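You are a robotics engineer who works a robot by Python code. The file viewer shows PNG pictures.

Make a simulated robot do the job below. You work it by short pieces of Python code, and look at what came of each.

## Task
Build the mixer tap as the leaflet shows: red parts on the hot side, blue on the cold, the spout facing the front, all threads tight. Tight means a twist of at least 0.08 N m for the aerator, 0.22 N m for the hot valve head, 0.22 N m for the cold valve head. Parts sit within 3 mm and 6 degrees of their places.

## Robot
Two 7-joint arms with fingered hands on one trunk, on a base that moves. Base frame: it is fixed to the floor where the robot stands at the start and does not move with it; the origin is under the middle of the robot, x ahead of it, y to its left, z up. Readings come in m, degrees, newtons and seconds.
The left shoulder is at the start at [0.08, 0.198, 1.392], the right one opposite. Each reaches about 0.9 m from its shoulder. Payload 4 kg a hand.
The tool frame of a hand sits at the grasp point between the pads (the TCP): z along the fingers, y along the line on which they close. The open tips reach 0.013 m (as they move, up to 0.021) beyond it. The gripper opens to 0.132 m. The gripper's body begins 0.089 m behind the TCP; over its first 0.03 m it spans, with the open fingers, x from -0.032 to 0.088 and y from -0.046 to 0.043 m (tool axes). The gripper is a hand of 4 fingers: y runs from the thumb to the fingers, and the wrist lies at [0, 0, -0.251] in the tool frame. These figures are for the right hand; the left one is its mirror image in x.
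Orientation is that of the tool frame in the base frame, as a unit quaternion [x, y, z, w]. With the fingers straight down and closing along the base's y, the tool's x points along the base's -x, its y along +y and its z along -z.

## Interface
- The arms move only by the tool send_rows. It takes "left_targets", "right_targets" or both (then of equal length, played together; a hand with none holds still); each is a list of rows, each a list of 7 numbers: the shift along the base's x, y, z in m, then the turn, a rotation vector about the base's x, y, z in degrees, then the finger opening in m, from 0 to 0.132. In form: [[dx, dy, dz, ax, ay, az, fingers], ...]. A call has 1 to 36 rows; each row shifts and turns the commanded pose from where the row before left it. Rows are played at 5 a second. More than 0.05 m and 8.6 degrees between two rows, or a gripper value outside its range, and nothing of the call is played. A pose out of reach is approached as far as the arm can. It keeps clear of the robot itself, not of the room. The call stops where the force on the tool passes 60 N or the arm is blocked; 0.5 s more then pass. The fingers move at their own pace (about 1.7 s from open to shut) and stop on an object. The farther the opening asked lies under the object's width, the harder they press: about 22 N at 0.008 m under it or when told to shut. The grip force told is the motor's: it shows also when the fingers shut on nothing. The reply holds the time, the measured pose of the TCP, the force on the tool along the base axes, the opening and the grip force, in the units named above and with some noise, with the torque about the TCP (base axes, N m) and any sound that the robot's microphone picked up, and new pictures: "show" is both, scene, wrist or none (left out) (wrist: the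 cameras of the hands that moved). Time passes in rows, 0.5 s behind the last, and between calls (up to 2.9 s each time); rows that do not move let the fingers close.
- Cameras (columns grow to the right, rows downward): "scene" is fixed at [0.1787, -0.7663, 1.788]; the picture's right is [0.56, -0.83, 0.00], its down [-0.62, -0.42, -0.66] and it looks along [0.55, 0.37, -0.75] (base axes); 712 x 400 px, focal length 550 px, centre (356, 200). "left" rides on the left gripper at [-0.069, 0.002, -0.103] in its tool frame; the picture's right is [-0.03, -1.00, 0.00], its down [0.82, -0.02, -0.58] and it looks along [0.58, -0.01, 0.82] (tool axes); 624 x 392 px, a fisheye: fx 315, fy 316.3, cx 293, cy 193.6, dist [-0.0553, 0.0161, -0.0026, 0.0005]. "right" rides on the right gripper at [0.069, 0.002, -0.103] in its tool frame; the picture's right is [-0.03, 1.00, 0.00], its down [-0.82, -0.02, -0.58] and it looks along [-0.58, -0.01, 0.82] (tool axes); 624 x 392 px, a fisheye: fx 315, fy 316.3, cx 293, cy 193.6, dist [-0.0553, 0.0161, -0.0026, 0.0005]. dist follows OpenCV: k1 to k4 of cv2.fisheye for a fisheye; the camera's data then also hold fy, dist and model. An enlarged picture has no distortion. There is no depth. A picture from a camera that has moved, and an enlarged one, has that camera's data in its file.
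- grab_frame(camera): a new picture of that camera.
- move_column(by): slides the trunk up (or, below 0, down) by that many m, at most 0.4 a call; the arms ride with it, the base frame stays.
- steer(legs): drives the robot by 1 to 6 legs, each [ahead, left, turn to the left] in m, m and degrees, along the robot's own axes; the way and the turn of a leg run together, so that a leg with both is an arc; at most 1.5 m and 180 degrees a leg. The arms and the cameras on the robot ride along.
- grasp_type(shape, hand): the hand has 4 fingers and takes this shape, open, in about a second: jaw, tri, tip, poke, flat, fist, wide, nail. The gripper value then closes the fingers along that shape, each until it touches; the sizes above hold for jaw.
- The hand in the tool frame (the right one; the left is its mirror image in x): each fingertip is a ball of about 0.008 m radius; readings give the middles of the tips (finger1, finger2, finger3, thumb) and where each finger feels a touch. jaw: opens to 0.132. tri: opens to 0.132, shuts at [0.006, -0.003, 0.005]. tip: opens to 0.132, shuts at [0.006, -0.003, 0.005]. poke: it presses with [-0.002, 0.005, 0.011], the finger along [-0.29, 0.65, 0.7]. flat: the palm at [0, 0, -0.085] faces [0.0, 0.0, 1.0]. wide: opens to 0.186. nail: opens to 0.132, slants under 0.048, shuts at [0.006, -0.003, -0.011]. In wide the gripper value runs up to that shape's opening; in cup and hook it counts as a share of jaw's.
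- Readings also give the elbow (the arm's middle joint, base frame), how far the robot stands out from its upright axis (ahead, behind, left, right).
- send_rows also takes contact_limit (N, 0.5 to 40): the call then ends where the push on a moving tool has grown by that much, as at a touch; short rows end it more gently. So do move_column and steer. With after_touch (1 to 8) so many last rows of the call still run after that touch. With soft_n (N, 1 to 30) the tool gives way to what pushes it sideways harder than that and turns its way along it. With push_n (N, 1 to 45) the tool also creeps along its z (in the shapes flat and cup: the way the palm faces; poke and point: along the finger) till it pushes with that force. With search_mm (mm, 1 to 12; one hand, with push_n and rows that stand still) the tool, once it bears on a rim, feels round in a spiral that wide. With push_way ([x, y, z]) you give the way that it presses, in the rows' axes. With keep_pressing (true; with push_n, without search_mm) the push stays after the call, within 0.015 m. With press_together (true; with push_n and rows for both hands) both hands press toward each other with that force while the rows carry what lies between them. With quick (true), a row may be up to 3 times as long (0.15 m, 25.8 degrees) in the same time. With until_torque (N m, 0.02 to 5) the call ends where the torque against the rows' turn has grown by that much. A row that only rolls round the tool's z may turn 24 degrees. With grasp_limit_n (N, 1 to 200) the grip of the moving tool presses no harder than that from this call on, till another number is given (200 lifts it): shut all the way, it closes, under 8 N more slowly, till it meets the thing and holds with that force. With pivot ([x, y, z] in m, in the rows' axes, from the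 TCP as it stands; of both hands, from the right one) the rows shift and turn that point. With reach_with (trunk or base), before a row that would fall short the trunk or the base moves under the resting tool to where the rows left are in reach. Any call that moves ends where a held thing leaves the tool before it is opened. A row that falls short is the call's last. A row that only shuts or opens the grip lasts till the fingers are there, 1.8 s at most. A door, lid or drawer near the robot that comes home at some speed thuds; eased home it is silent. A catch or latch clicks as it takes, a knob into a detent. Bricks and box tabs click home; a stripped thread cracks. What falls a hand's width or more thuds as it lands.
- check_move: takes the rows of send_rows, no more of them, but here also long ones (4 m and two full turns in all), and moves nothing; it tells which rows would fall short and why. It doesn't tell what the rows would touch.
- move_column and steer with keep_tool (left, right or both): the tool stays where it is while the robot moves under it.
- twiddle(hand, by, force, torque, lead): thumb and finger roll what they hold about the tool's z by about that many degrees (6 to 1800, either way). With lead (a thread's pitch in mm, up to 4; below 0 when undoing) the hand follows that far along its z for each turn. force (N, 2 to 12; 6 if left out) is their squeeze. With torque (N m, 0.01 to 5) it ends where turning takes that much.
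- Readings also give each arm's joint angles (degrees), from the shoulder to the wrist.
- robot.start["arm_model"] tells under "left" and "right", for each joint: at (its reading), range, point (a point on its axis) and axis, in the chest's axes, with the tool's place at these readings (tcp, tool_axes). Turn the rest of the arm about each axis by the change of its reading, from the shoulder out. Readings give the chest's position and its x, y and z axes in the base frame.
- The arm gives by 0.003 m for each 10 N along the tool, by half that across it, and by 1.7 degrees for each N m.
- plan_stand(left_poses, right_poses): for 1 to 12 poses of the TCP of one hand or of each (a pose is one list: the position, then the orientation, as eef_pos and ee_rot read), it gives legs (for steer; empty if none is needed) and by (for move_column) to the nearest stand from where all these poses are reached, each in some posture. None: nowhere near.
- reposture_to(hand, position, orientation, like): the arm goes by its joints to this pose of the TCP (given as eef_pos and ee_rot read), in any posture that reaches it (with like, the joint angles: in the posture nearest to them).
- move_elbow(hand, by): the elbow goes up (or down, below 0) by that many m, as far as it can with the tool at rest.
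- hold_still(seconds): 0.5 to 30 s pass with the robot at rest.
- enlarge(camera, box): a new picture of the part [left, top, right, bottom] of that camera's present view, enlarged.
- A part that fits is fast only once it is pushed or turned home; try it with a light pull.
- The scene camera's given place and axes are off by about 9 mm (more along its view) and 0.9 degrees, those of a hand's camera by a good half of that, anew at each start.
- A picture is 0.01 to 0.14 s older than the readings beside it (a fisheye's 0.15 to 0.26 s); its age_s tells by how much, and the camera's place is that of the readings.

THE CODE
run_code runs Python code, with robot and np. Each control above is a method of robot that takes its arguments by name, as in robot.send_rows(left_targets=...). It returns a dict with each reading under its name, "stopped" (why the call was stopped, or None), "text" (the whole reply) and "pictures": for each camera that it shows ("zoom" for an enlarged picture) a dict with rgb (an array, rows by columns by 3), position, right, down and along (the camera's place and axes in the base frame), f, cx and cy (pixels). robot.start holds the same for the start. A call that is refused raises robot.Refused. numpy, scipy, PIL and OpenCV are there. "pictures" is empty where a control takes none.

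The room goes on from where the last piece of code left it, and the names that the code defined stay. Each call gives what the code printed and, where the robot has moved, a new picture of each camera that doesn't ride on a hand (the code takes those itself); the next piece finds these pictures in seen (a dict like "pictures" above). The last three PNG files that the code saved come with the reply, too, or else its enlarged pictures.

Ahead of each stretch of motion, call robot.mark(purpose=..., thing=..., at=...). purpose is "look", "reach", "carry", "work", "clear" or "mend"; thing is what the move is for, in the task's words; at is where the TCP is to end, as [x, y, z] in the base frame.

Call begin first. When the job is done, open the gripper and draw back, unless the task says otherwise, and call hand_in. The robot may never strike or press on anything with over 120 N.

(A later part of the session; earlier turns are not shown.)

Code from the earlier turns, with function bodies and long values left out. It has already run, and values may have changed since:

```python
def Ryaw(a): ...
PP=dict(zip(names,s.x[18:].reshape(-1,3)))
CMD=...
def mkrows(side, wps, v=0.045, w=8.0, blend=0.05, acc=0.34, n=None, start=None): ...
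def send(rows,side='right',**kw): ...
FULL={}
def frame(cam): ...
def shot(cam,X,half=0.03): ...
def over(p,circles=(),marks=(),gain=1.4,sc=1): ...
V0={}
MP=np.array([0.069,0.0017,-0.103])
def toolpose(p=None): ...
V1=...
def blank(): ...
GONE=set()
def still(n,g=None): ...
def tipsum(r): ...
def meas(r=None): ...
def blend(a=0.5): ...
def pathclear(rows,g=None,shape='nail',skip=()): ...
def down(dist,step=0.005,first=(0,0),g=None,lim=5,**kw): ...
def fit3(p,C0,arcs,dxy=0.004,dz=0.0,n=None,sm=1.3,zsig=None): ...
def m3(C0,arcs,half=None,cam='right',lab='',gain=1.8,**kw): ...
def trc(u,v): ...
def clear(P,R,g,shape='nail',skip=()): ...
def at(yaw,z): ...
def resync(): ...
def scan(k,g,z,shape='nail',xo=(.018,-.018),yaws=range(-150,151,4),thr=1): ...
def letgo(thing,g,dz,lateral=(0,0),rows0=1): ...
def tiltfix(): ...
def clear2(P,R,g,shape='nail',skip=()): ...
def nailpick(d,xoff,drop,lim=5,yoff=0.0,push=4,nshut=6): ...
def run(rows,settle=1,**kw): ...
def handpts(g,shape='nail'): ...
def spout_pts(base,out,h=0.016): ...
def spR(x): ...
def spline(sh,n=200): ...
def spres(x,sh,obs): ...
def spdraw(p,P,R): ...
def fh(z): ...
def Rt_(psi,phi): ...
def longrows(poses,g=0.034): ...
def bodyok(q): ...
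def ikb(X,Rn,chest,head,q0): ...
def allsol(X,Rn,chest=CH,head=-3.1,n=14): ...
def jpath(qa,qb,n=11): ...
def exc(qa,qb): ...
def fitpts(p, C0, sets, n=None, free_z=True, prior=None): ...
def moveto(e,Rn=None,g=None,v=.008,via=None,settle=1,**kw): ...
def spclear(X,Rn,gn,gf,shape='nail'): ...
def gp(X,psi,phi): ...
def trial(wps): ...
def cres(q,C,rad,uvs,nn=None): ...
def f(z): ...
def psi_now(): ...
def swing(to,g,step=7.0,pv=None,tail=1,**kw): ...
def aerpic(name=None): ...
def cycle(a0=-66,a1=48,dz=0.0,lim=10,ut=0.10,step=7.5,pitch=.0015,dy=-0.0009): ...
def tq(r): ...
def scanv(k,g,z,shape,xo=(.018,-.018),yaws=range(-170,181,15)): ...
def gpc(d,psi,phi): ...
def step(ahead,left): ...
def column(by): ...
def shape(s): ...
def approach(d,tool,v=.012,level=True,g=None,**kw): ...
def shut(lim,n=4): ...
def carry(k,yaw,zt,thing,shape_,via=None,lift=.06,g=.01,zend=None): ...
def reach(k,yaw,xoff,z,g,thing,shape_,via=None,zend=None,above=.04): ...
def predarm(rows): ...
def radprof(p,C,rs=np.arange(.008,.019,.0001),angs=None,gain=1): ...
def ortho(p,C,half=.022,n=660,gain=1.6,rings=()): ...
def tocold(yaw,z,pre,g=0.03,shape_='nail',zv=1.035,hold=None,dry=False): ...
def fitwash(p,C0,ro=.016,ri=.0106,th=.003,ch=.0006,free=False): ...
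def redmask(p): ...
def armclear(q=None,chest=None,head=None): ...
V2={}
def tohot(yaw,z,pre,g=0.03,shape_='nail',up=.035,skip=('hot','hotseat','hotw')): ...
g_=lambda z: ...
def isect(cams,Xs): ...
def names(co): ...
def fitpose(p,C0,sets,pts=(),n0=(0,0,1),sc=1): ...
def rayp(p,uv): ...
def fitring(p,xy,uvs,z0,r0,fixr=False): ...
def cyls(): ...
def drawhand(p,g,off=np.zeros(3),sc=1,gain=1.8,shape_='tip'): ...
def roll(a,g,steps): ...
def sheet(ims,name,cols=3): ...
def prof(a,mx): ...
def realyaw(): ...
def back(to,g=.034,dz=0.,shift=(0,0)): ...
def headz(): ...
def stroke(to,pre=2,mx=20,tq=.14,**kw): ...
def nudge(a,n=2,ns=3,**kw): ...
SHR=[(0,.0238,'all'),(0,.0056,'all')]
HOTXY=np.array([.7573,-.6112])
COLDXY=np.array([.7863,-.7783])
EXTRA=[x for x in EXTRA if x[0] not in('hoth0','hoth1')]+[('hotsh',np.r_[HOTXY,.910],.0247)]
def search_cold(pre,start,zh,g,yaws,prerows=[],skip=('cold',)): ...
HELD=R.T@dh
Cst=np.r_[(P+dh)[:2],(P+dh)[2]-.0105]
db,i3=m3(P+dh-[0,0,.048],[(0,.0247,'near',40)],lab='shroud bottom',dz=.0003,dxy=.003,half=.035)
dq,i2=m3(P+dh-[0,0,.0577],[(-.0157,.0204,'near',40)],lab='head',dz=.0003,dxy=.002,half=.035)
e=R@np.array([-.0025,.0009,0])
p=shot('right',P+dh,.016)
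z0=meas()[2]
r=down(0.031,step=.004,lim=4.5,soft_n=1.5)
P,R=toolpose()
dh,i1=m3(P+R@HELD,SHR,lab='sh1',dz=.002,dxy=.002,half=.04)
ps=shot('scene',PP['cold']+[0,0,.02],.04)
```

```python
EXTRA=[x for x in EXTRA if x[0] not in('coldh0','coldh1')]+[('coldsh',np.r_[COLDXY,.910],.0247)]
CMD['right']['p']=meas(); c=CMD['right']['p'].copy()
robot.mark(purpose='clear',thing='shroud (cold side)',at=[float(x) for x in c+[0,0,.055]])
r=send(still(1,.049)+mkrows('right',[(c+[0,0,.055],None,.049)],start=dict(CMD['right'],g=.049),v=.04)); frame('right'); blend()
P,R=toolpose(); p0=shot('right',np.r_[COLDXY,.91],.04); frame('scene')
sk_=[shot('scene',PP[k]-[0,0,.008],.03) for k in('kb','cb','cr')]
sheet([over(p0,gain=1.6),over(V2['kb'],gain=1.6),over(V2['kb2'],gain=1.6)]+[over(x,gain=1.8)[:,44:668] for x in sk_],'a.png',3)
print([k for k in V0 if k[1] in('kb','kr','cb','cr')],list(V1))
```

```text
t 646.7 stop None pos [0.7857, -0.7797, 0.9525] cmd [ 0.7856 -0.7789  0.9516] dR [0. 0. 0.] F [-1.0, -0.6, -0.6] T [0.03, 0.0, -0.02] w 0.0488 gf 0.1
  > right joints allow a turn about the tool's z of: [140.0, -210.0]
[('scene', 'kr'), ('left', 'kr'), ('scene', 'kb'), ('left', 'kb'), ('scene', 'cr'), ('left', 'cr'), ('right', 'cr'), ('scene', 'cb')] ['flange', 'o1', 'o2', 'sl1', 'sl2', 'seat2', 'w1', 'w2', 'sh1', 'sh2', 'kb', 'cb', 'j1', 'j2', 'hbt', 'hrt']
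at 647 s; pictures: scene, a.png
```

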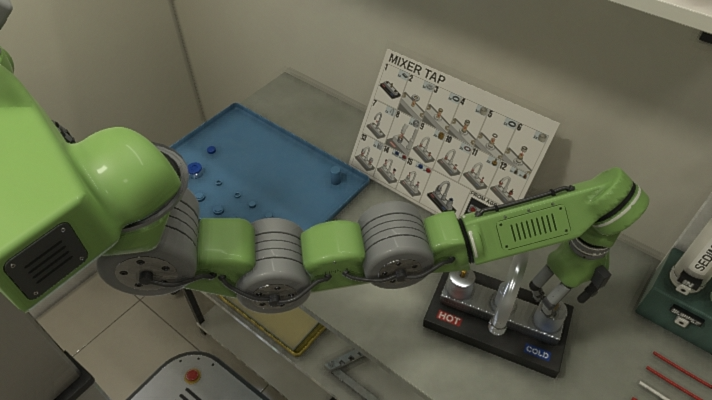

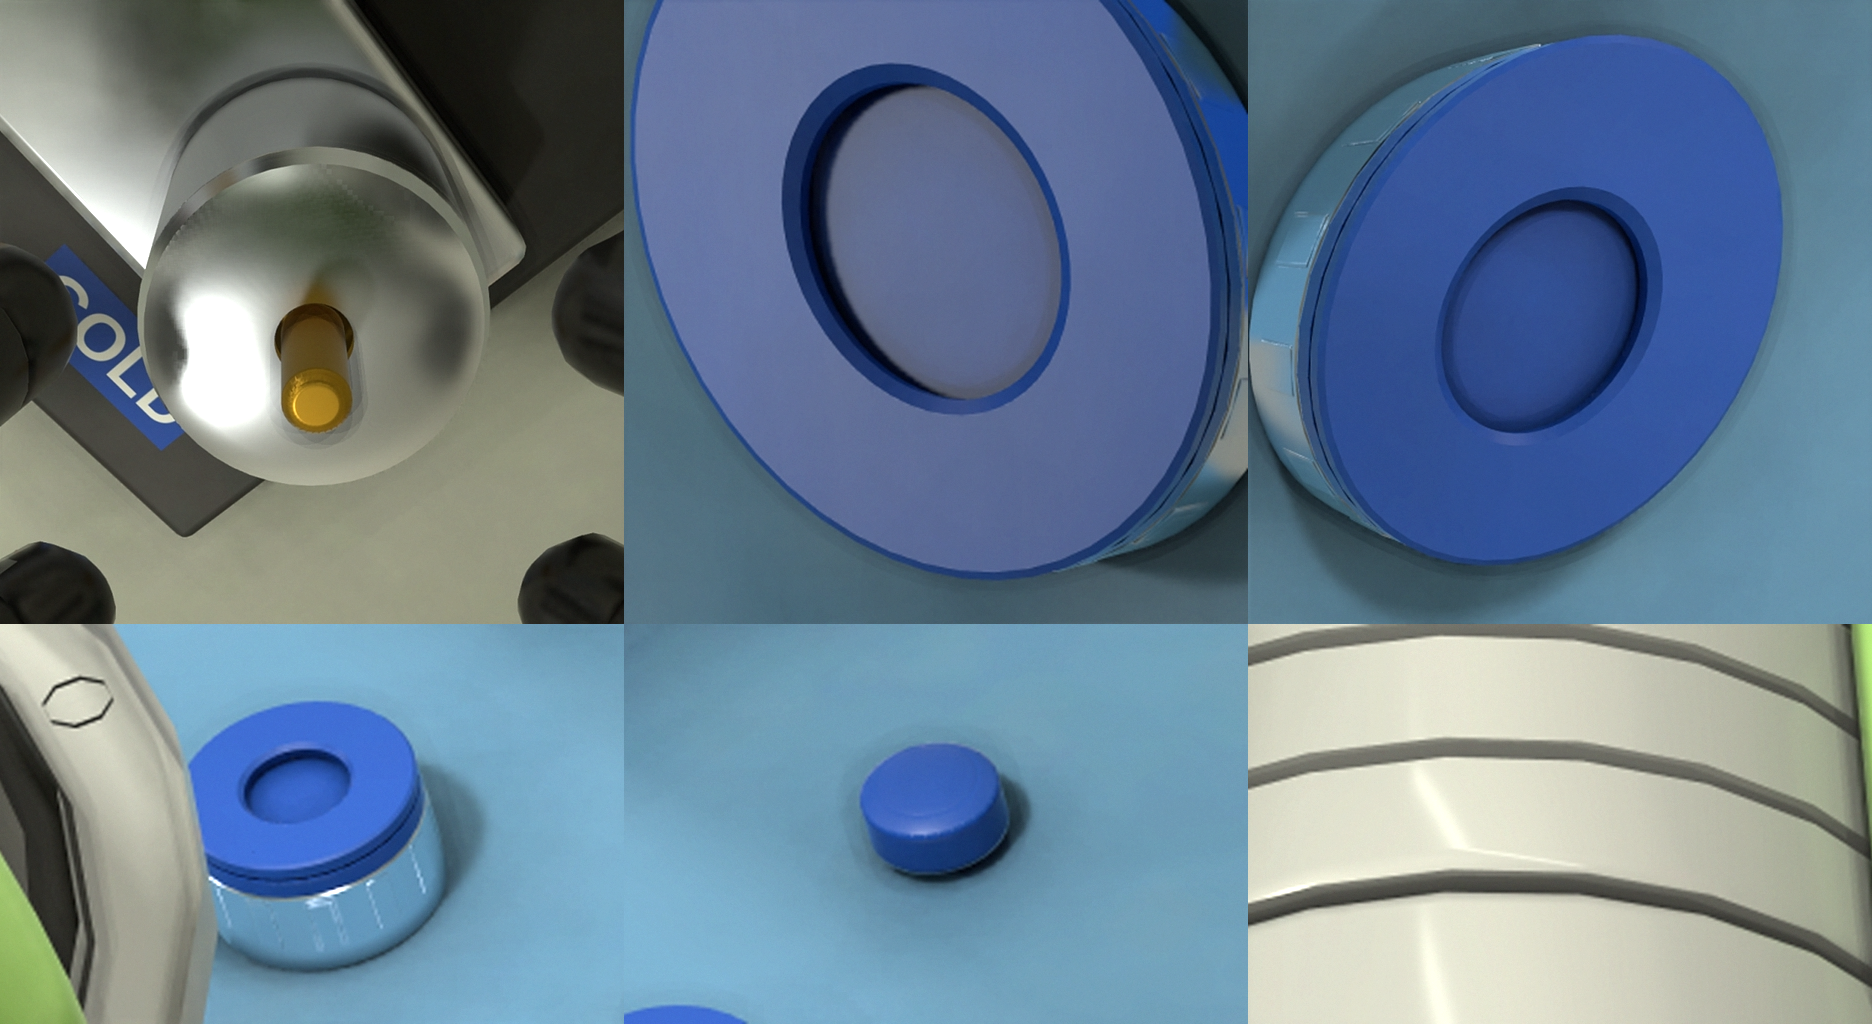

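```python
c1,d1=rayp(V2['kb'],(302,238)); c2,d2=rayp(V2['kb2'],(301,316)); Xt=isect([c1,c2],[c1+d1,c2+d2]); print(Xt)
p=V2['kb2']; xy=(c2+d2*(.829-c2[2])/d2[2])[:2]
print('top',fitring(p,xy,[(77,370),(100,260),(170,145),(270,62),(370,36),(460,70),(520,150),(533,250),(490,390),(400,500),(250,560),(130,510)],.829,.018))
print('recess',fitring(p,xy,[(188,345),(220,250),(290,193),(345,188),(400,225),(414,285),(385,370),(320,435),(260,445),(205,405)],.829,.008))
print('bottom',fitring(p,xy,[(2,345),(15,290),(50,215),(10,420)],.805,.018,True))
for k in('kr','kb'): print(k,[(a,)+clear(np.r_[PP[k][:2],.822],Ryaw(a),.034,'tip',(k,)) for a in range(-170,-9,10)])
blank()
```

```text
[0.7257 0.0902 0.8276]
top (array([0.8292, 0.0176]), np.float64(4.3))
recess (array([0.8289, 0.0088]), np.float64(6.2))
bottom (array([0.8078, 0.018 ]), np.float64(10.7))
kr [(-170, 6.7, 'kb'), (-160, 8.2, 'kb'), (-150, 9.2, 'rim'), (-140, 7.8, 'rim'), (-130, 6.8, 'rim'), (-120, 6.7, 'kb'), (-110, 7.3, 'kb'), (-100, 9.3, 'rim'), (-90, 9.8, 'rim'), (-80, 8.0, 'rim'), (-70, 6.9, 'rim'), (-60, 6.7, 'rim'), (-50, 7.4, 'rim'), (-40, 9.2, 'rim'), (-30, 9.2, 'rim'), (-20, 9.9, 'rim'), (-10, 9.9, 'kb')]
kb [(-170, 6.7, 'kr'), (-160, 8.2, 'kr'), (-150, 11.6, 'kr'), (-140, 11.6, 'kr'), (-130, 8.2, 'kr'), (-120, 6.7, 'kr'), (-110, 7.3, 'kr'), (-100, 10.0, 'kr'), (-90, 14.4, 'kr'), (-80, 19.9, 'kr'), (-70, 25.7, 'kr'), (-60, 28.2, 'p1'), (-50, 26.0, 'jp2'), (-40, 23.3, 'jp2'), (-30, 19.9, 'kr'), (-20, 14.3, 'kr'), (-10, 9.9, 'kr')]
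at 647 s; pictures: z.png
```

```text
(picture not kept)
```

```python
PP['kb']=np.array([.7262,.0895,.8285]); PP['kr']=np.array([.6855,.148,.8285])
KNOB=[(0,.0176,'all'),(0,.0086,'all')]
c=CMD['right']['p'].copy(); A=np.r_[PP['kr'][:2],.85]
robot.mark(purpose='reach',thing='red handle (hot side)',at=[float(A[0]),float(A[1]),0.822])
rows=mkrows('right',[(c+[.002,0,.045],Ryaw(-120),.049),((.815,-.775,1.03),None,.04),((.865,-.70,1.03),Ryaw(-120),.035),((.85,-.45,1.0),),((.82,-.2,.94),),(A+[.01,-.04,.045],Ryaw(-100),.035),(A,)],blend=.04)
fine=[list(np.r_[np.array(w[:6])/2,w[6]]) for w in rows for _ in(0,1)]
pc=pathclear(fine,None,'tip',skip=('kr','cold')); print(len(rows),min(pc))
r=run(rows,settle=2) if min(pc)[0]>6 else None
if r:
    P,R=toolpose(); d,i1=m3(PP['kr'],KNOB,lab='kr',dz=.003,dxy=.005,half=.035)
    sheet([i1,over(FULL['right'],gain=1.6)],'a.png',2)
```

```text
26 (15.1, 'spoutarch')
t 653.0 stop None pos [0.6846, 0.1479, 0.8502] cmd [0.6855 0.148  0.85  ] dR [-0.41 -0.05  0.02] F [-0.3, 0.0, 0.1] T [-0.02, 0.0, 0.03] w 0.037 gf 0.0
  > right joints allow a turn about the tool's z of: [70.0, -290.0]
kr rel [ -1.4   -0.04 -18.46] tool [-0.17 -1.42 18.46] score 0.84 abs [0.682  0.148  0.8308]
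at 653 s; pictures: scene, a.png
```

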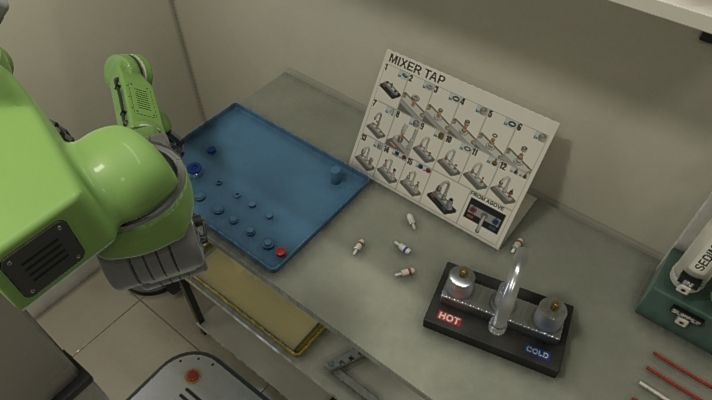

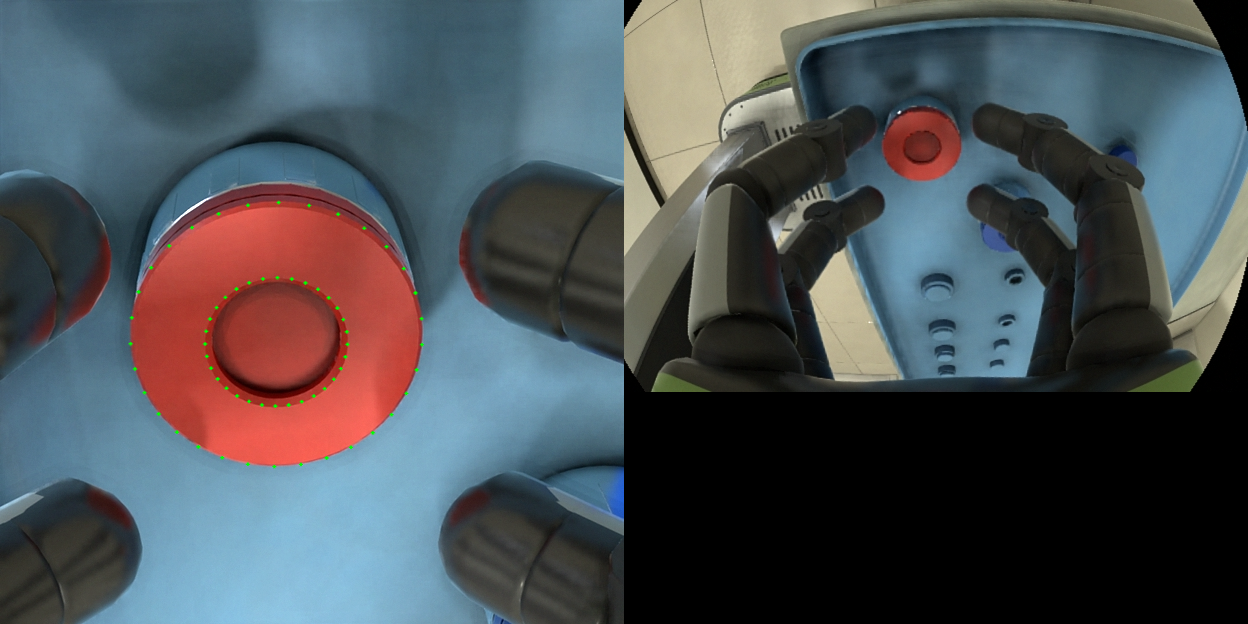

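```python
r=approach(d,[.0003,0,-.008],v=.014,contact_limit=4)
r=send(still(3,0.0),grasp_limit_n=9); frame('right'); tipsum(r)
P,R=toolpose(); dh,i1=m3(P+R@[0,0,-.008],KNOB,lab='kr',dz=.003,dxy=.003,half=.035); HELD=R.T@dh
sheet([i1,over(FULL['right'],gain=1.6)],'a.png',2)
```

```text
t 654.7 stop None pos [0.6825, 0.1483, 0.8228] cmd [0.6833 0.1476 0.8234] dR [ 0.05 -0.07  0.18] F [1.3, 0.0, -0.2] T [-0.02, -0.01, 0.01] w 0.037 gf 0.0
  > right joints allow a turn about the tool's z of: [70.0, -280.0]
t 656.4 stop None pos [0.6825, 0.1484, 0.8228] cmd [0.6833 0.1476 0.8234] dR [ 0.32 -0.03  0.18] F [0.1, -0.4, 0.9] T [-0.03, 0.02, 0.01] w 0.016 gf 6.2
  > right joints allow a turn about the tool's z of: [70.0, -280.0]
tips [[0.0176, 0.0142, 0.0037], [-0.018, 0.014, 0.0039], [-0.0179, -0.015, 0.0036], [0.0194, -0.0142, 0.0047]] [('right_touch', [[0.0143, 0.0098, 0.0038], [-0.0142, 0.0097, 0.0031], [-0.0153, -0.0104, 0.0044], [0.0136, -0.0092, 0.003]])]
kr rel [-0.53  0.98  8.79] tool [ 0.92 -0.69 -8.78] score 0.8 abs [0.6829 0.1493 0.8313]
at 656 s; pictures: scene, a.png
```

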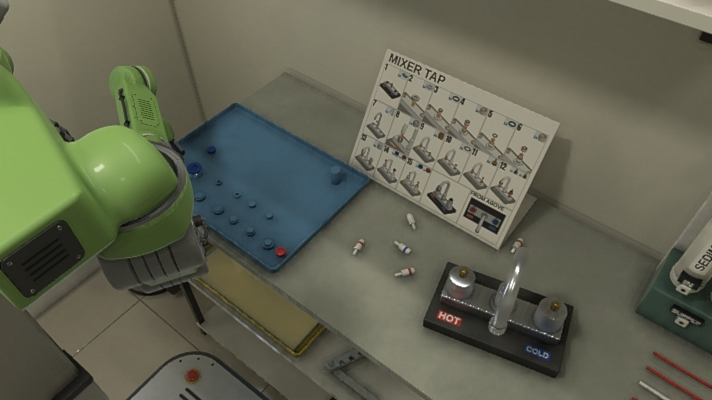

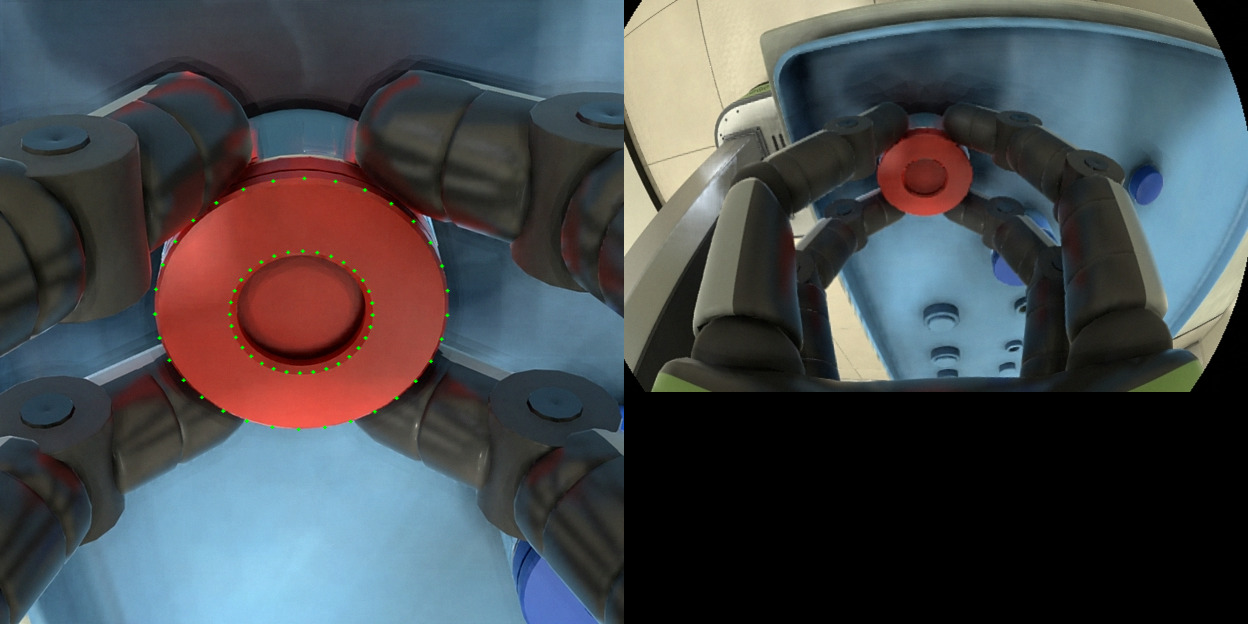

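```python
GONE.add('kr'); c=CMD['right']['p'].copy(); Rs_=CMD['right']['R'].copy(); A=np.r_[HOTXY,.985]-Ryaw(-105)@(HELD+[.008,0,0])*[1,1,0]
robot.mark(purpose='carry',thing='red handle (hot side)',at=[float(HOTXY[0]),float(HOTXY[1]),.929])
rows=[[0,0,.005,0,0,0,0],[0,0,.012,0,0,0,0]]+mkrows('right',[(c+[0,0,.07],Rs_),((.81,-.2,.93),),((.81,-.47,.975),Ryaw(-105)),(A,)],start=dict(p=c+[0,0,.017],R=Rs_,g=0.),blend=.06)
pc=pathclear(rows,.018,'tip',skip=('hot',)); print(len(rows),min(pc))
r=run(rows,settle=3) if min(pc)[0]>6 else None
if r:
    tipsum(r); P,R=toolpose(); dh,i1=m3(P+R@HELD,KNOB,lab='kr',dz=.002,dxy=.002,half=.035)
    p=shot('right',np.r_[HOTXY,.915],.035)
    sheet([i1,over(p,circles=[(np.r_[HOTXY,.9275],.0045),(np.r_[HOTXY,.91],.0238),(np.r_[HOTXY,.91],.0056)],gain=1.6,sc=1.4)],'a.png',2)
```

```text
23 (16.3, 'kb')
t 662.5 stop None pos [0.7556, -0.6213, 0.9854] cmd [ 0.7557 -0.62    0.985 ] dR [ 0.32 -0.04 -0.27] F [-0.3, -0.1, -0.4] T [-0.01, 0.03, -0.04] w 0.017 gf 6.0
  > right joints allow a turn about the tool's z of: [130.0, -220.0]
tips [[0.0176, 0.0142, 0.0037], [-0.0186, 0.014, 0.0052], [-0.0179, -0.015, 0.0036], [0.0178, -0.0146, 0.0043]] [('right_touch', [[0.0144, 0.0115, 0.0029], [-0.0138, 0.011, 0.0042], [-0.0154, -0.0109, 0.0041], [0.0147, -0.01, 0.0026]])]
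kr rel [0.13 0.6  8.86] tool [ 0.66 -0.03 -8.85] score 0.82 abs [ 0.7565 -0.619   0.9939]
at 663 s; pictures: scene, a.png
```

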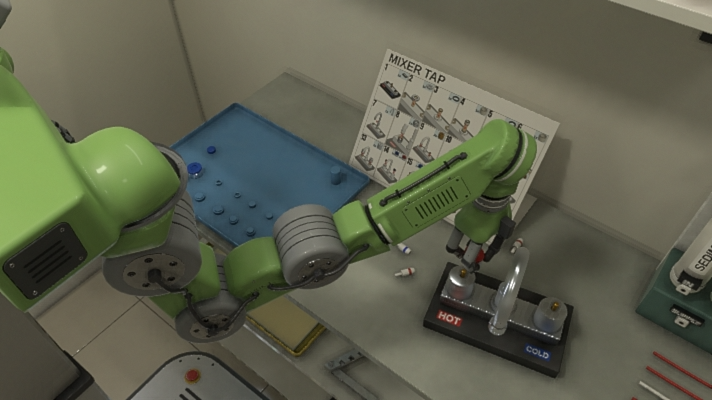

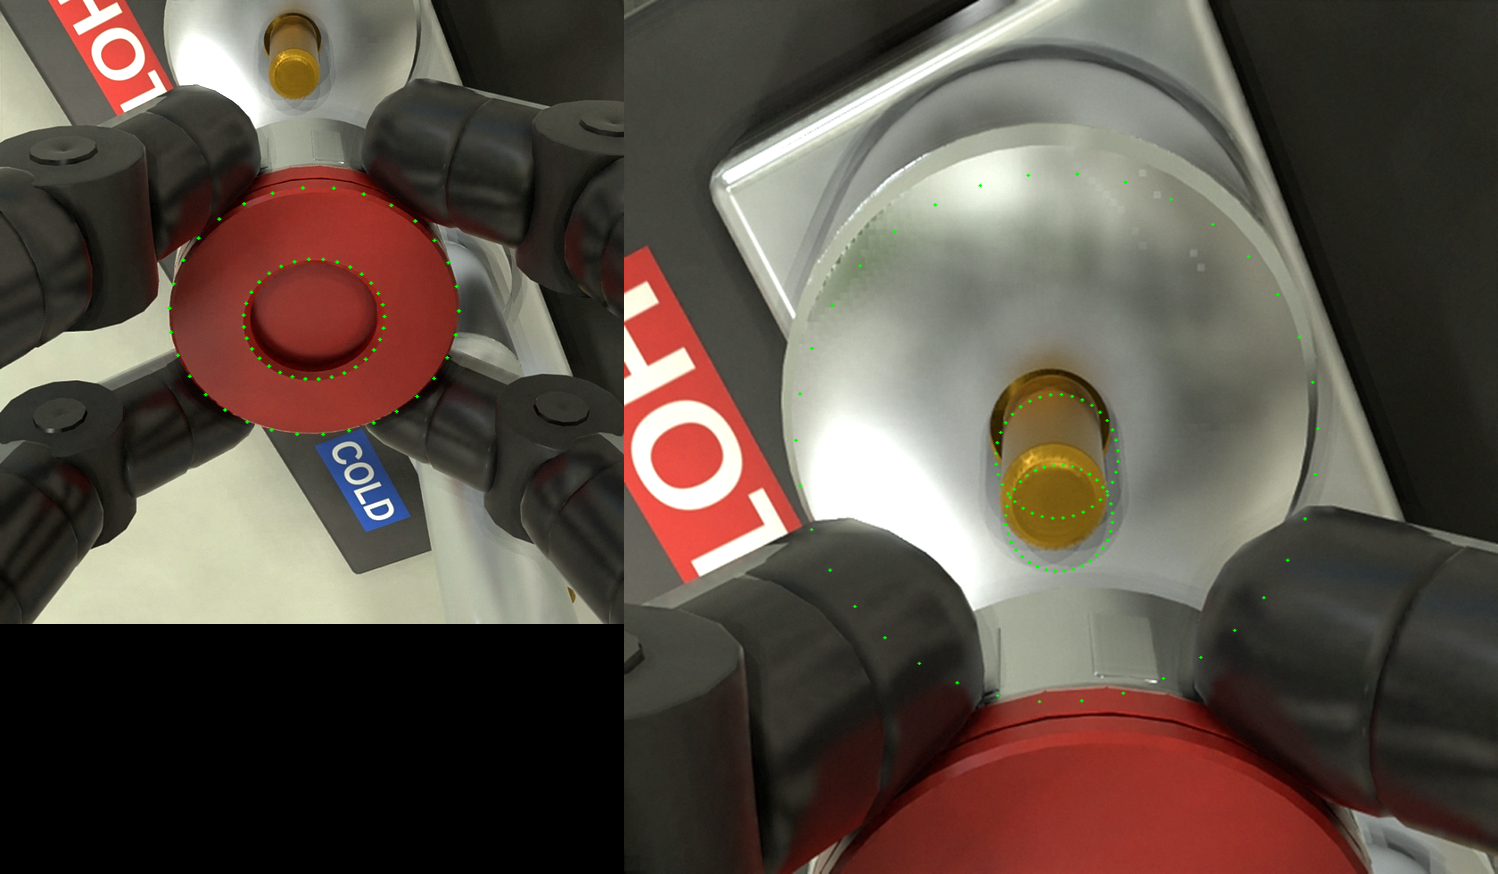

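```python
def atdepth(v,z):
    t=R.T@v; return R@(MP+(t-MP)*(z-MP[2])/(t[2]-MP[2]))
SHN=[(0,.0238,'near',75),(-.004,.0246,'near',75)]
dsh,i1=m3(np.r_[HOTXY+[0,.002],.910],SHN+[(0,.0056,'near',90)],lab='shroud',dz=.002,dxy=.002,half=.035)
dst,i2=m3(P+dsh+[0,0,.0175],[(0,.0045,'all')],lab='stem',dz=.0005,dxy=.0015,half=.012)
dst=atdepth(dst,(R.T@dsh)[2]-.0178); print('stem',R.T@dst*1e3,'off',(dst-dsh)*1e3)
HK=R.T@atdepth(dh,-.006); print('knob',HK*1e3)
sheet([i1,i2],'a.png',2)
```

```text
shroud rel [  1.    11.08 -73.35] tool [10.5  -1.93 73.42] score 0.79 abs [ 0.7574 -0.6085  0.9117]
stem rel [  0.88   9.94 -58.92] tool [ 9.46 -1.74 58.98] score 0.79 abs [ 0.7573 -0.6097  0.9262]
stem [10.695  -1.6727 55.6205] off [ 0.2709  0.0127 17.7985]
knob [-1.4069 -0.0853 -6.0002]
at 663 s; pictures: a.png
```

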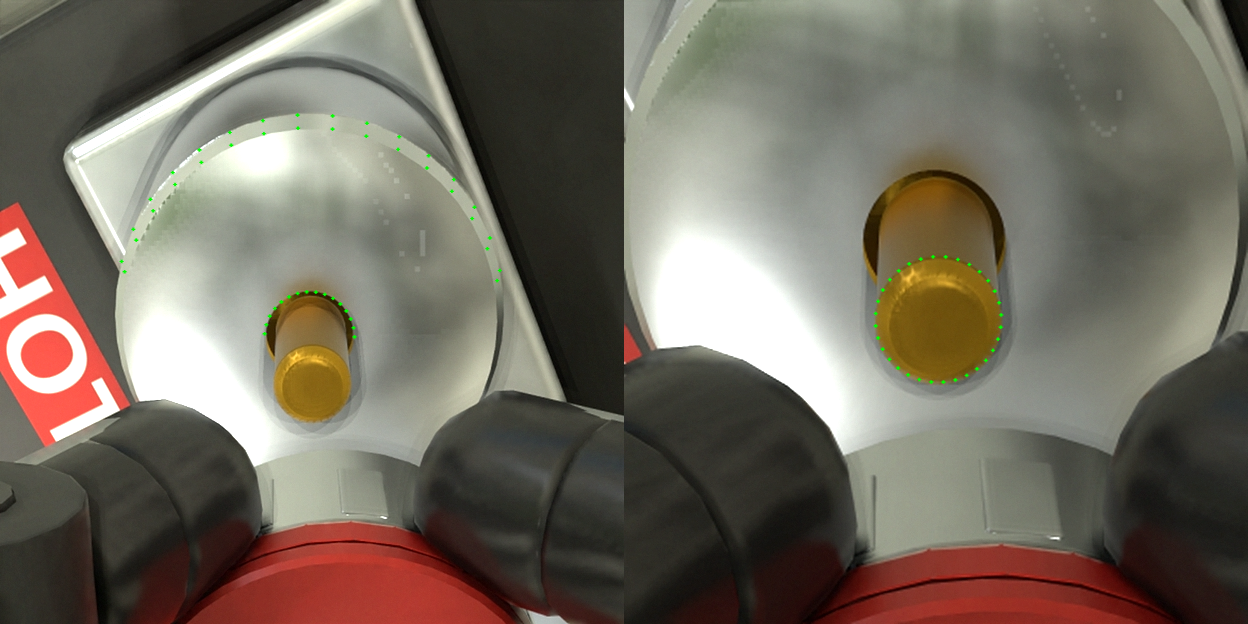

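```python
ds=atdepth(dsh,.0745); e=ds-R@HK+[.0002,0,0]; e[2]=-.0355; print(e)
r=moveto(e,via=[e[0],e[1],-.018],v=.012,settle=3)
P,R=toolpose(); dh,i0=m3(P+R@HELD,KNOB,lab='kr',dz=.002,dxy=.002,half=.035); HK=R.T@atdepth(dh,-.006)
dsh,i1=m3(P+R@[-.0014,0,.039],[(0,.0238,'near',35),(-.004,.0246,'near',35)],lab='shroud',dz=.0005,dxy=.0025,half=.03)
print('shroud at depth',R.T@atdepth(dsh,.039)*1e3,'knob',HK*1e3,tiltfix())
frame('scene'); ps=shot('scene',PP['hot']+[0,0,.055],.035)
sheet([i1,over(ps,gain=1.6,sc=1.5)],'a.png',2)
```

```text
[ 0.0015  0.0121 -0.0355]
t 664.2 stop None pos [0.7576, -0.6092, 0.9498] cmd [ 0.7574 -0.6081  0.9496] dR [ 0.39 -0.13 -0.11] F [0.1, -0.3, 0.8] T [-0.02, 0.0, -0.06] w 0.0174 gf 5.7
  > right joints allow a turn about the tool's z of: [140.0, -220.0]
kr rel [-0.    0.76  9.1 ] tool [ 0.78 -0.2  -9.1 ] score 0.83 abs [ 0.7569 -0.6084  0.9594]
shroud rel [  0.43   0.3  -32.38] tool [ 0.24  0.34 32.39] score 0.76 abs [ 0.7573 -0.6089  0.9179]
shroud at depth [-3.117   0.2755 39.0054] knob [-1.4745 -0.2651 -6.0008] [-0.3338  0.0981  0.    ]
at 664 s; pictures: scene, a.png
```

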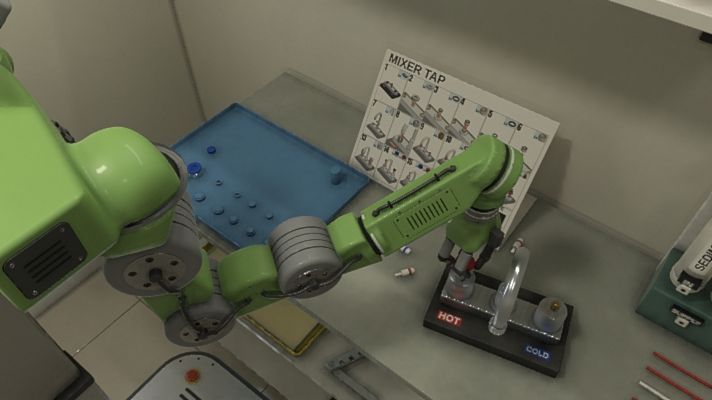

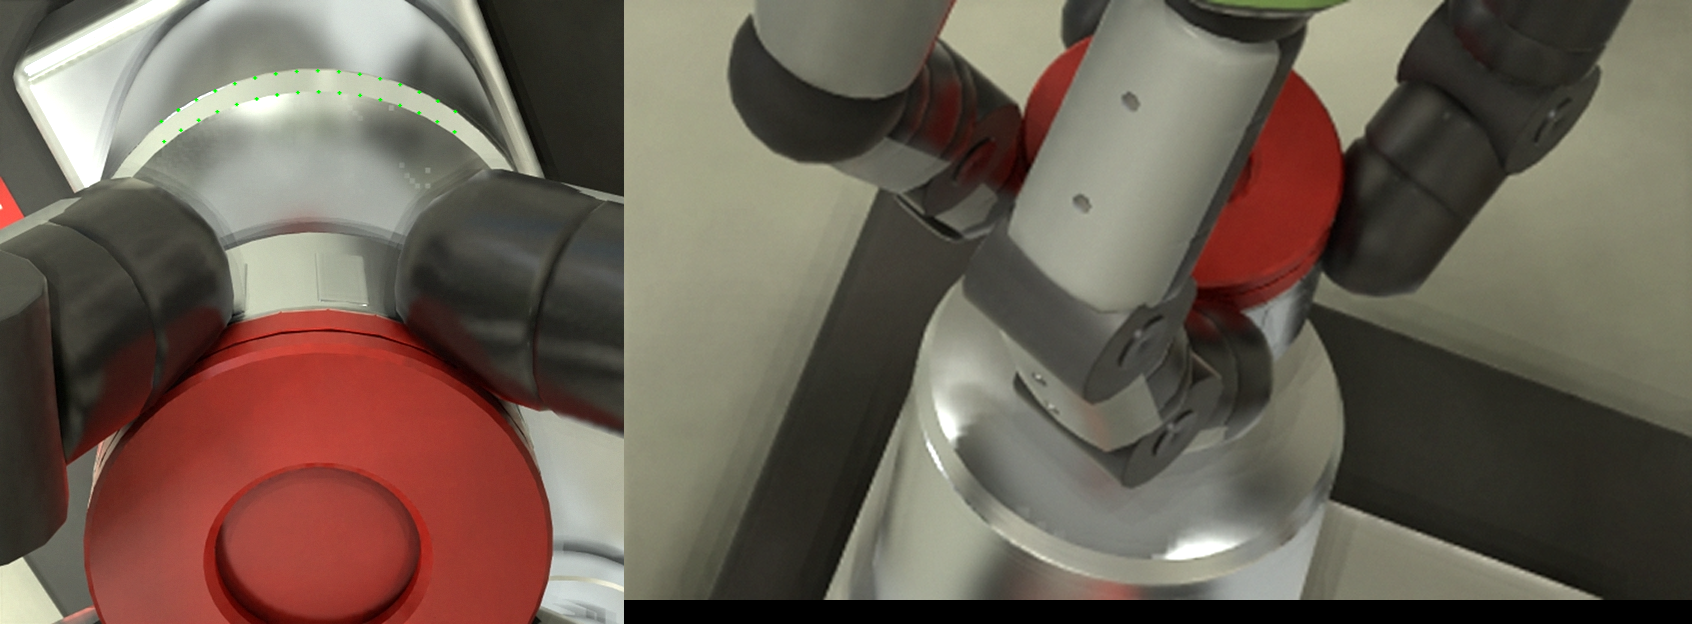

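```python
e=R@np.array([-.0003,.0008,0]); z0=meas()[2]
r=down(0.022,step=.003,first=e[:2],lim=4,soft_n=1.5,grasp_limit_n=14); tipsum(r); print('travel',z0-meas()[2],r['text'][-300:])
P,R=toolpose(); dh,i0=m3(P+R@HELD,KNOB,lab='kr',dz=.003,dxy=.002,half=.04)
frame('scene'); ps=shot('scene',PP['hot']+[0,0,.055],.035)
sheet([i0,over(ps,gain=1.6,sc=1.5)],'a.png',2)
```

```text
t 665.9 stop stopped in row 6 (right hand): the force on the tool changed by as much as was asked; the commanded pose now lies on the row's line, as far along as the tool got pos [0.7577, -0.6087, 0.9416] cmd [ 0.7581 -0.6086  0.9276] dR [ 0.32 -0.04 -0.11] F [0.4, -0.7, 0.8] T [-0.04, 0.0, 0.0] w 0.0166 gf 11.9
  > right joints allow a turn about the tool's z of: [140.0, -220.0]
  > stopped in row 6 (right hand): the force on the tool changed by as much as was asked; the commanded pose now lies on the row's line, as far along as the tool got
tips [[0.0184, 0.0128, 0.0036], [-0.0179, 0.0133, 0.004], [-0.0182, -0.0132, 0.004], [0.019, -0.0117, 0.0044]] [('right_touch', [[0.0141, 0.0104, 0.0054], [-0.014, 0.0097, 0.0034], [-0.014, -0.012, 0.0043], [0.0153, -0.0086, 0.0025]])]
travel 0.008399835803358124 .526]
chest position: [0.3005, -0.1218, 1.2376]
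chest axes: [[0.9989, -0.0476, -0.0015], [0.0476, 0.9989, 0.0004], [0.0014, -0.0005, 1.0]]
stopped in row 6 (right hand): the force on the tool changed by as much as was asked; the commanded pose now lies on the row's line, as far along as the tool got
kr rel [-0.06  1.03  9.81] tool [ 1.03 -0.32 -9.8 ] score 0.82 abs [ 0.7588 -0.6073  0.9515]
at 666 s; pictures: scene, a.png
```

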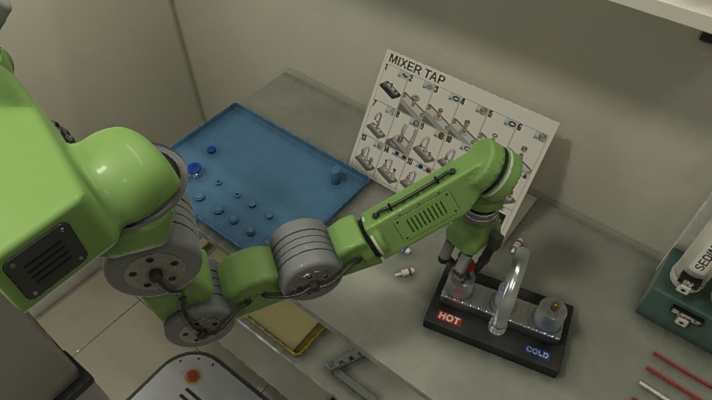

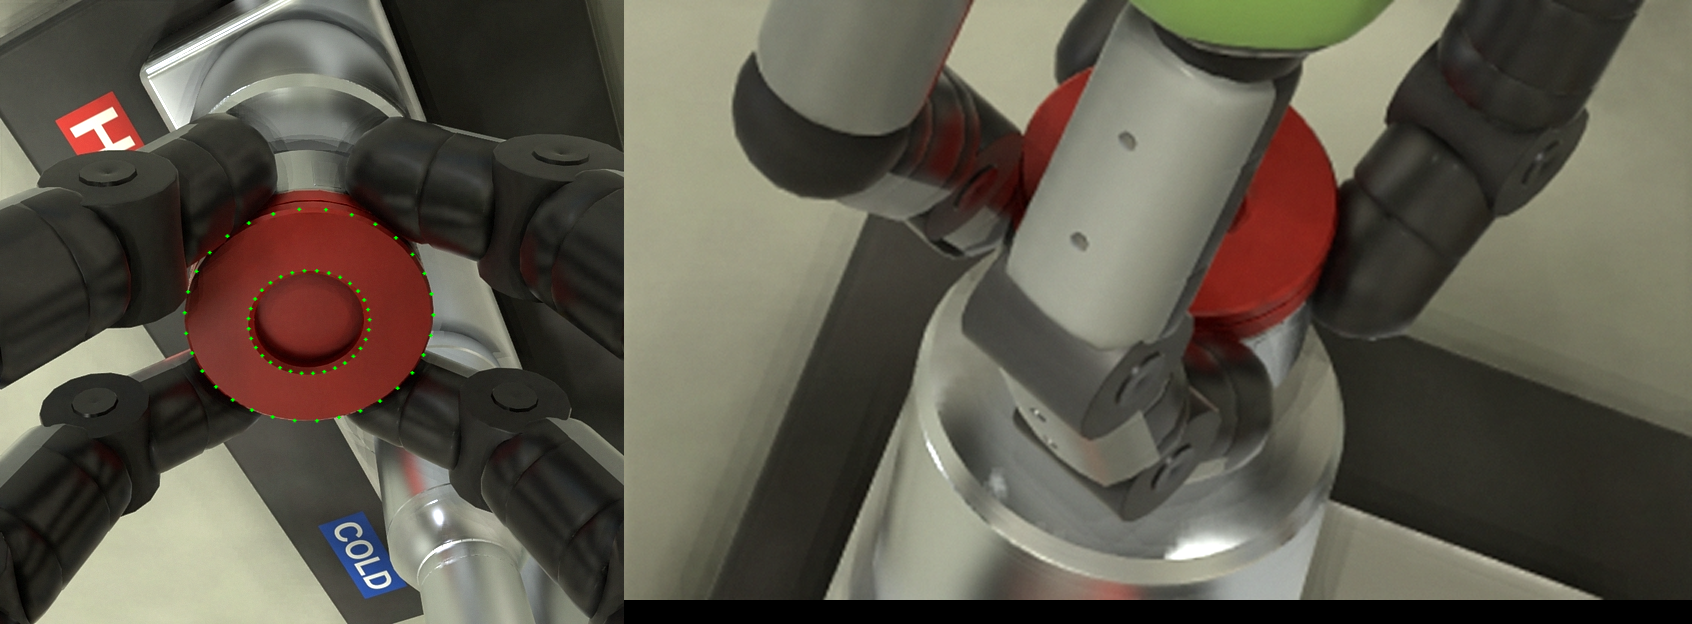

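```python
robot.mark(purpose='work',thing='red handle (hot side)',at=[float(x) for x in meas()-[0,0,.012]])
CMD['right']['p']=meas(); z0=meas()[2]; k0=(P+dh)[2]
r=send(still(2,0.)+[[0,0,-.002,0,0,0,0]]*9,contact_limit=14,grasp_limit_n=22); frame('right'); tipsum(r); print('travel',z0-meas()[2],[l for l in r['text'].split('\n') if 'sound' in l or 'hear' in l])
CMD['right']['p'][2]=meas()[2]
P,R=toolpose(); dh,i0=m3(P+R@HELD,KNOB,lab='kr',dz=.005,dxy=.002,half=.04); print('knob sank',k0-(P+dh)[2])
frame('scene'); ps=shot('scene',PP['hot']+[0,0,.055],.035)
sheet([i0,over(ps,gain=1.6,sc=1.5)],'a.png',2)
```

```text
t 668.4 stop None pos [0.7576, -0.611, 0.926] cmd [ 0.7583 -0.6085  0.9236] dR [ 0.12 -0.34 -0.27] F [-2.1, -2.3, 6.1] T [-0.11, -0.03, 0.02] w 0.0162 gf 22.0
  > right joints allow a turn about the tool's z of: [140.0, -220.0]
  > heard: snap
tips [[0.0177, 0.012, 0.003], [-0.0182, 0.012, 0.0026], [-0.0182, -0.0132, 0.004], [0.0205, -0.0104, 0.0033]] [('right_touch', [[0.0135, 0.0097, 0.0065], [-0.0144, 0.0097, 0.0076], [-0.0142, -0.0115, 0.0075], [0.0158, -0.0075, 0.0015]])]
travel 0.015166121354284079 ['heard: snap']
kr rel [-0.66  0.02  8.96] tool [-0.13 -0.6  -8.96] score 0.78 abs [ 0.7577 -0.6109  0.9359]
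knob sank 0.015583240155606082
at 668 s; pictures: scene, a.png
```

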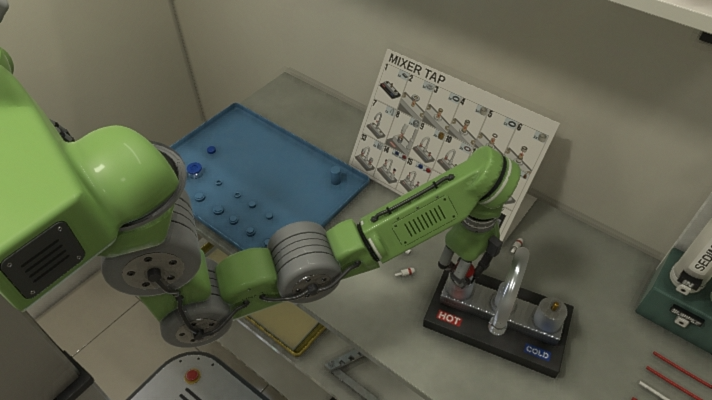

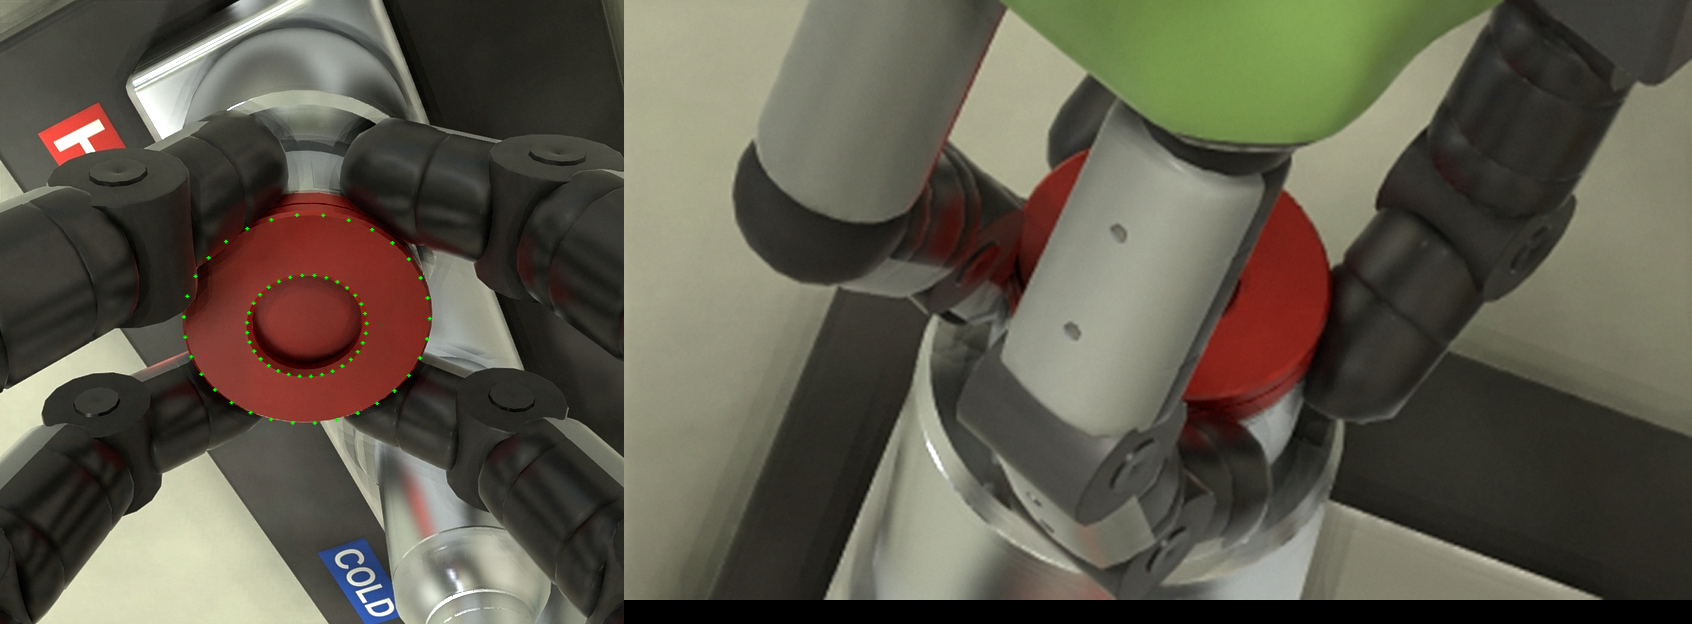

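```python
k0=(P+dh)[2]
r=send([[0,0,.002,0,0,0,0]]*2+still(2,0.)); frame('right'); print([l for l in r['text'].split('\n') if 'right_mean' in l or 'heard' in l])
P,R=toolpose(); dh,i0=m3(P+R@HELD,KNOB,lab='kr',dz=.005,dxy=.002,half=.04); print('knob rose',(P+dh)[2]-k0)
frame('scene'); ps2=shot('scene',PP['hot']+[0,0,.055],.035)
sheet([over(x,gain=1.6,sc=1.5)[:,200:900] for x in(ps,ps2)],'a.png',2)
```

```text
t 669.3 stop None pos [0.7575, -0.6109, 0.9261] cmd [ 0.7583 -0.6085  0.9305] dR [ 0.21 -0.27 -0.27] F [-0.2, -4.0, -1.9] T [-0.14, -0.07, 0.03] w 0.0162 gf 22.3
  > right joints allow a turn about the tool's z of: [140.0, -220.0]
['right_mean force: [0.07, -3.72, -1.58]']
kr rel [-0.35  1.03 10.11] tool [  0.95  -0.57 -10.1 ] score 0.8 abs [ 0.7579 -0.6099  0.9371]
knob rose 0.0012422954755573201
at 669 s; pictures: scene, a.png
```

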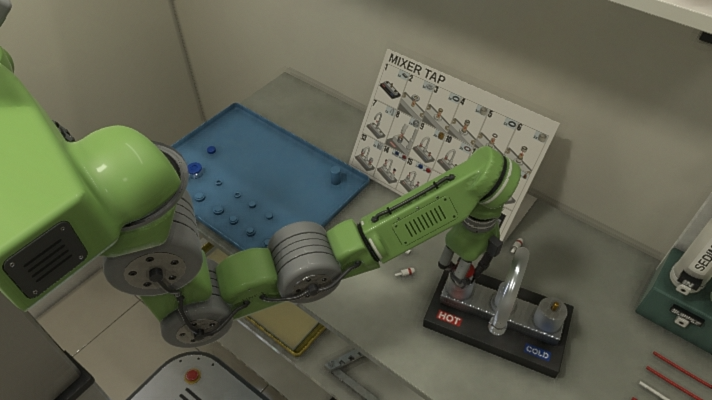

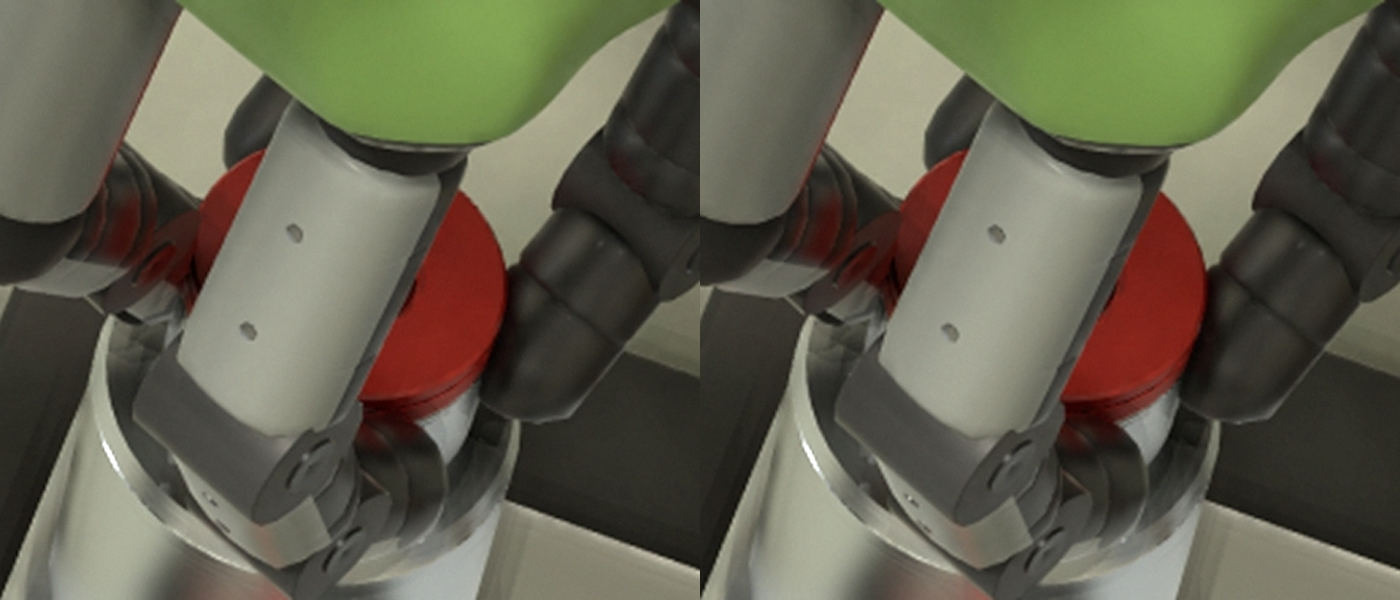

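```python
EXTRA=[x for x in EXTRA if x[0]!='hoth2']+[('hotk',np.r_[HOTXY,.934],.018)]
CMD['right']['p']=meas()+[0,0,.001]; c=CMD['right']['p'].copy()
robot.mark(purpose='clear',thing='red handle (hot side)',at=[float(x) for x in c+[0,0,.04]])
r=send(still(1,.035)+mkrows('right',[(c+[0,0,.04],None,.035)],start=dict(CMD['right'],g=.035),v=.04)); frame('right'); blend()
P,R=toolpose(); dk,i0=m3(np.r_[HOTXY,.935],KNOB,lab='hot knob',dz=.003,dxy=.003,half=.04)
c=CMD['right']['p'].copy(); A=np.r_[PP['kb'][:2],.85]
robot.mark(purpose='reach',thing='blue handle (cold side)',at=[float(A[0]),float(A[1]),0.822])
rows=mkrows('right',[((.805,-.47,.96),Ryaw(-105)),((.81,-.2,.92),),(A+[.01,-.04,.04],Ryaw(-115),.035),(A,)],blend=.06)
pc=pathclear(rows,None,'tip',skip=('kb',)); print(len(rows),min(pc),clear(A-[0,0,.028],Ryaw(-115),.035,'tip',('kb',)))
r=run(rows,settle=2) if min(pc)[0]>6 else None
if r:
    P,R=toolpose(); d,i1=m3(PP['kb']+[0,0,.002],KNOB,lab='kb',dz=.003,dxy=.005,half=.035)
    frame('scene'); ps=shot('scene',PP['hot']+[0,0,.04],.04); V2['cb']=shot('right',PP['cb'],.025)
    sheet([i0,i1,over(ps,gain=1.6)[:,50:674]],'a.png',3)
```

```text
t 672.2 stop None pos [0.7576, -0.6088, 0.9689] cmd [ 0.7579 -0.6109  0.9676] dR [ 0.05 -0.25 -0.11] F [0.6, 0.4, 0.4] T [-0.02, 0.01, 0.0] w 0.0359 gf 0.1
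  > right joints allow a turn about the tool's z of: [140.0, -220.0]
hot knob rel [ -0.39  -0.74 -28.95] tool [-0.87 -0.31 28.94] score 0.8 abs [ 0.7575 -0.6089  0.9404]
19 (21.3, 'hotk') (28.4, 'jp2')
t 677.2 stop None pos [0.7261, 0.0894, 0.8476] cmd [0.7262 0.0895 0.85  ] dR [ 0.12 -0.19 -0.07] F [0.9, 0.1, -0.1] T [-0.02, -0.01, 0.0] w 0.0359 gf 0.0
  > right joints allow a turn about the tool's z of: [60.0, -300.0]
kb rel [ -2.03  -0.84 -16.76] tool [-1.68 -1.51 16.75] score 0.76 abs [0.7259 0.0883 0.8314]
at 677 s; pictures: scene, a.png
```

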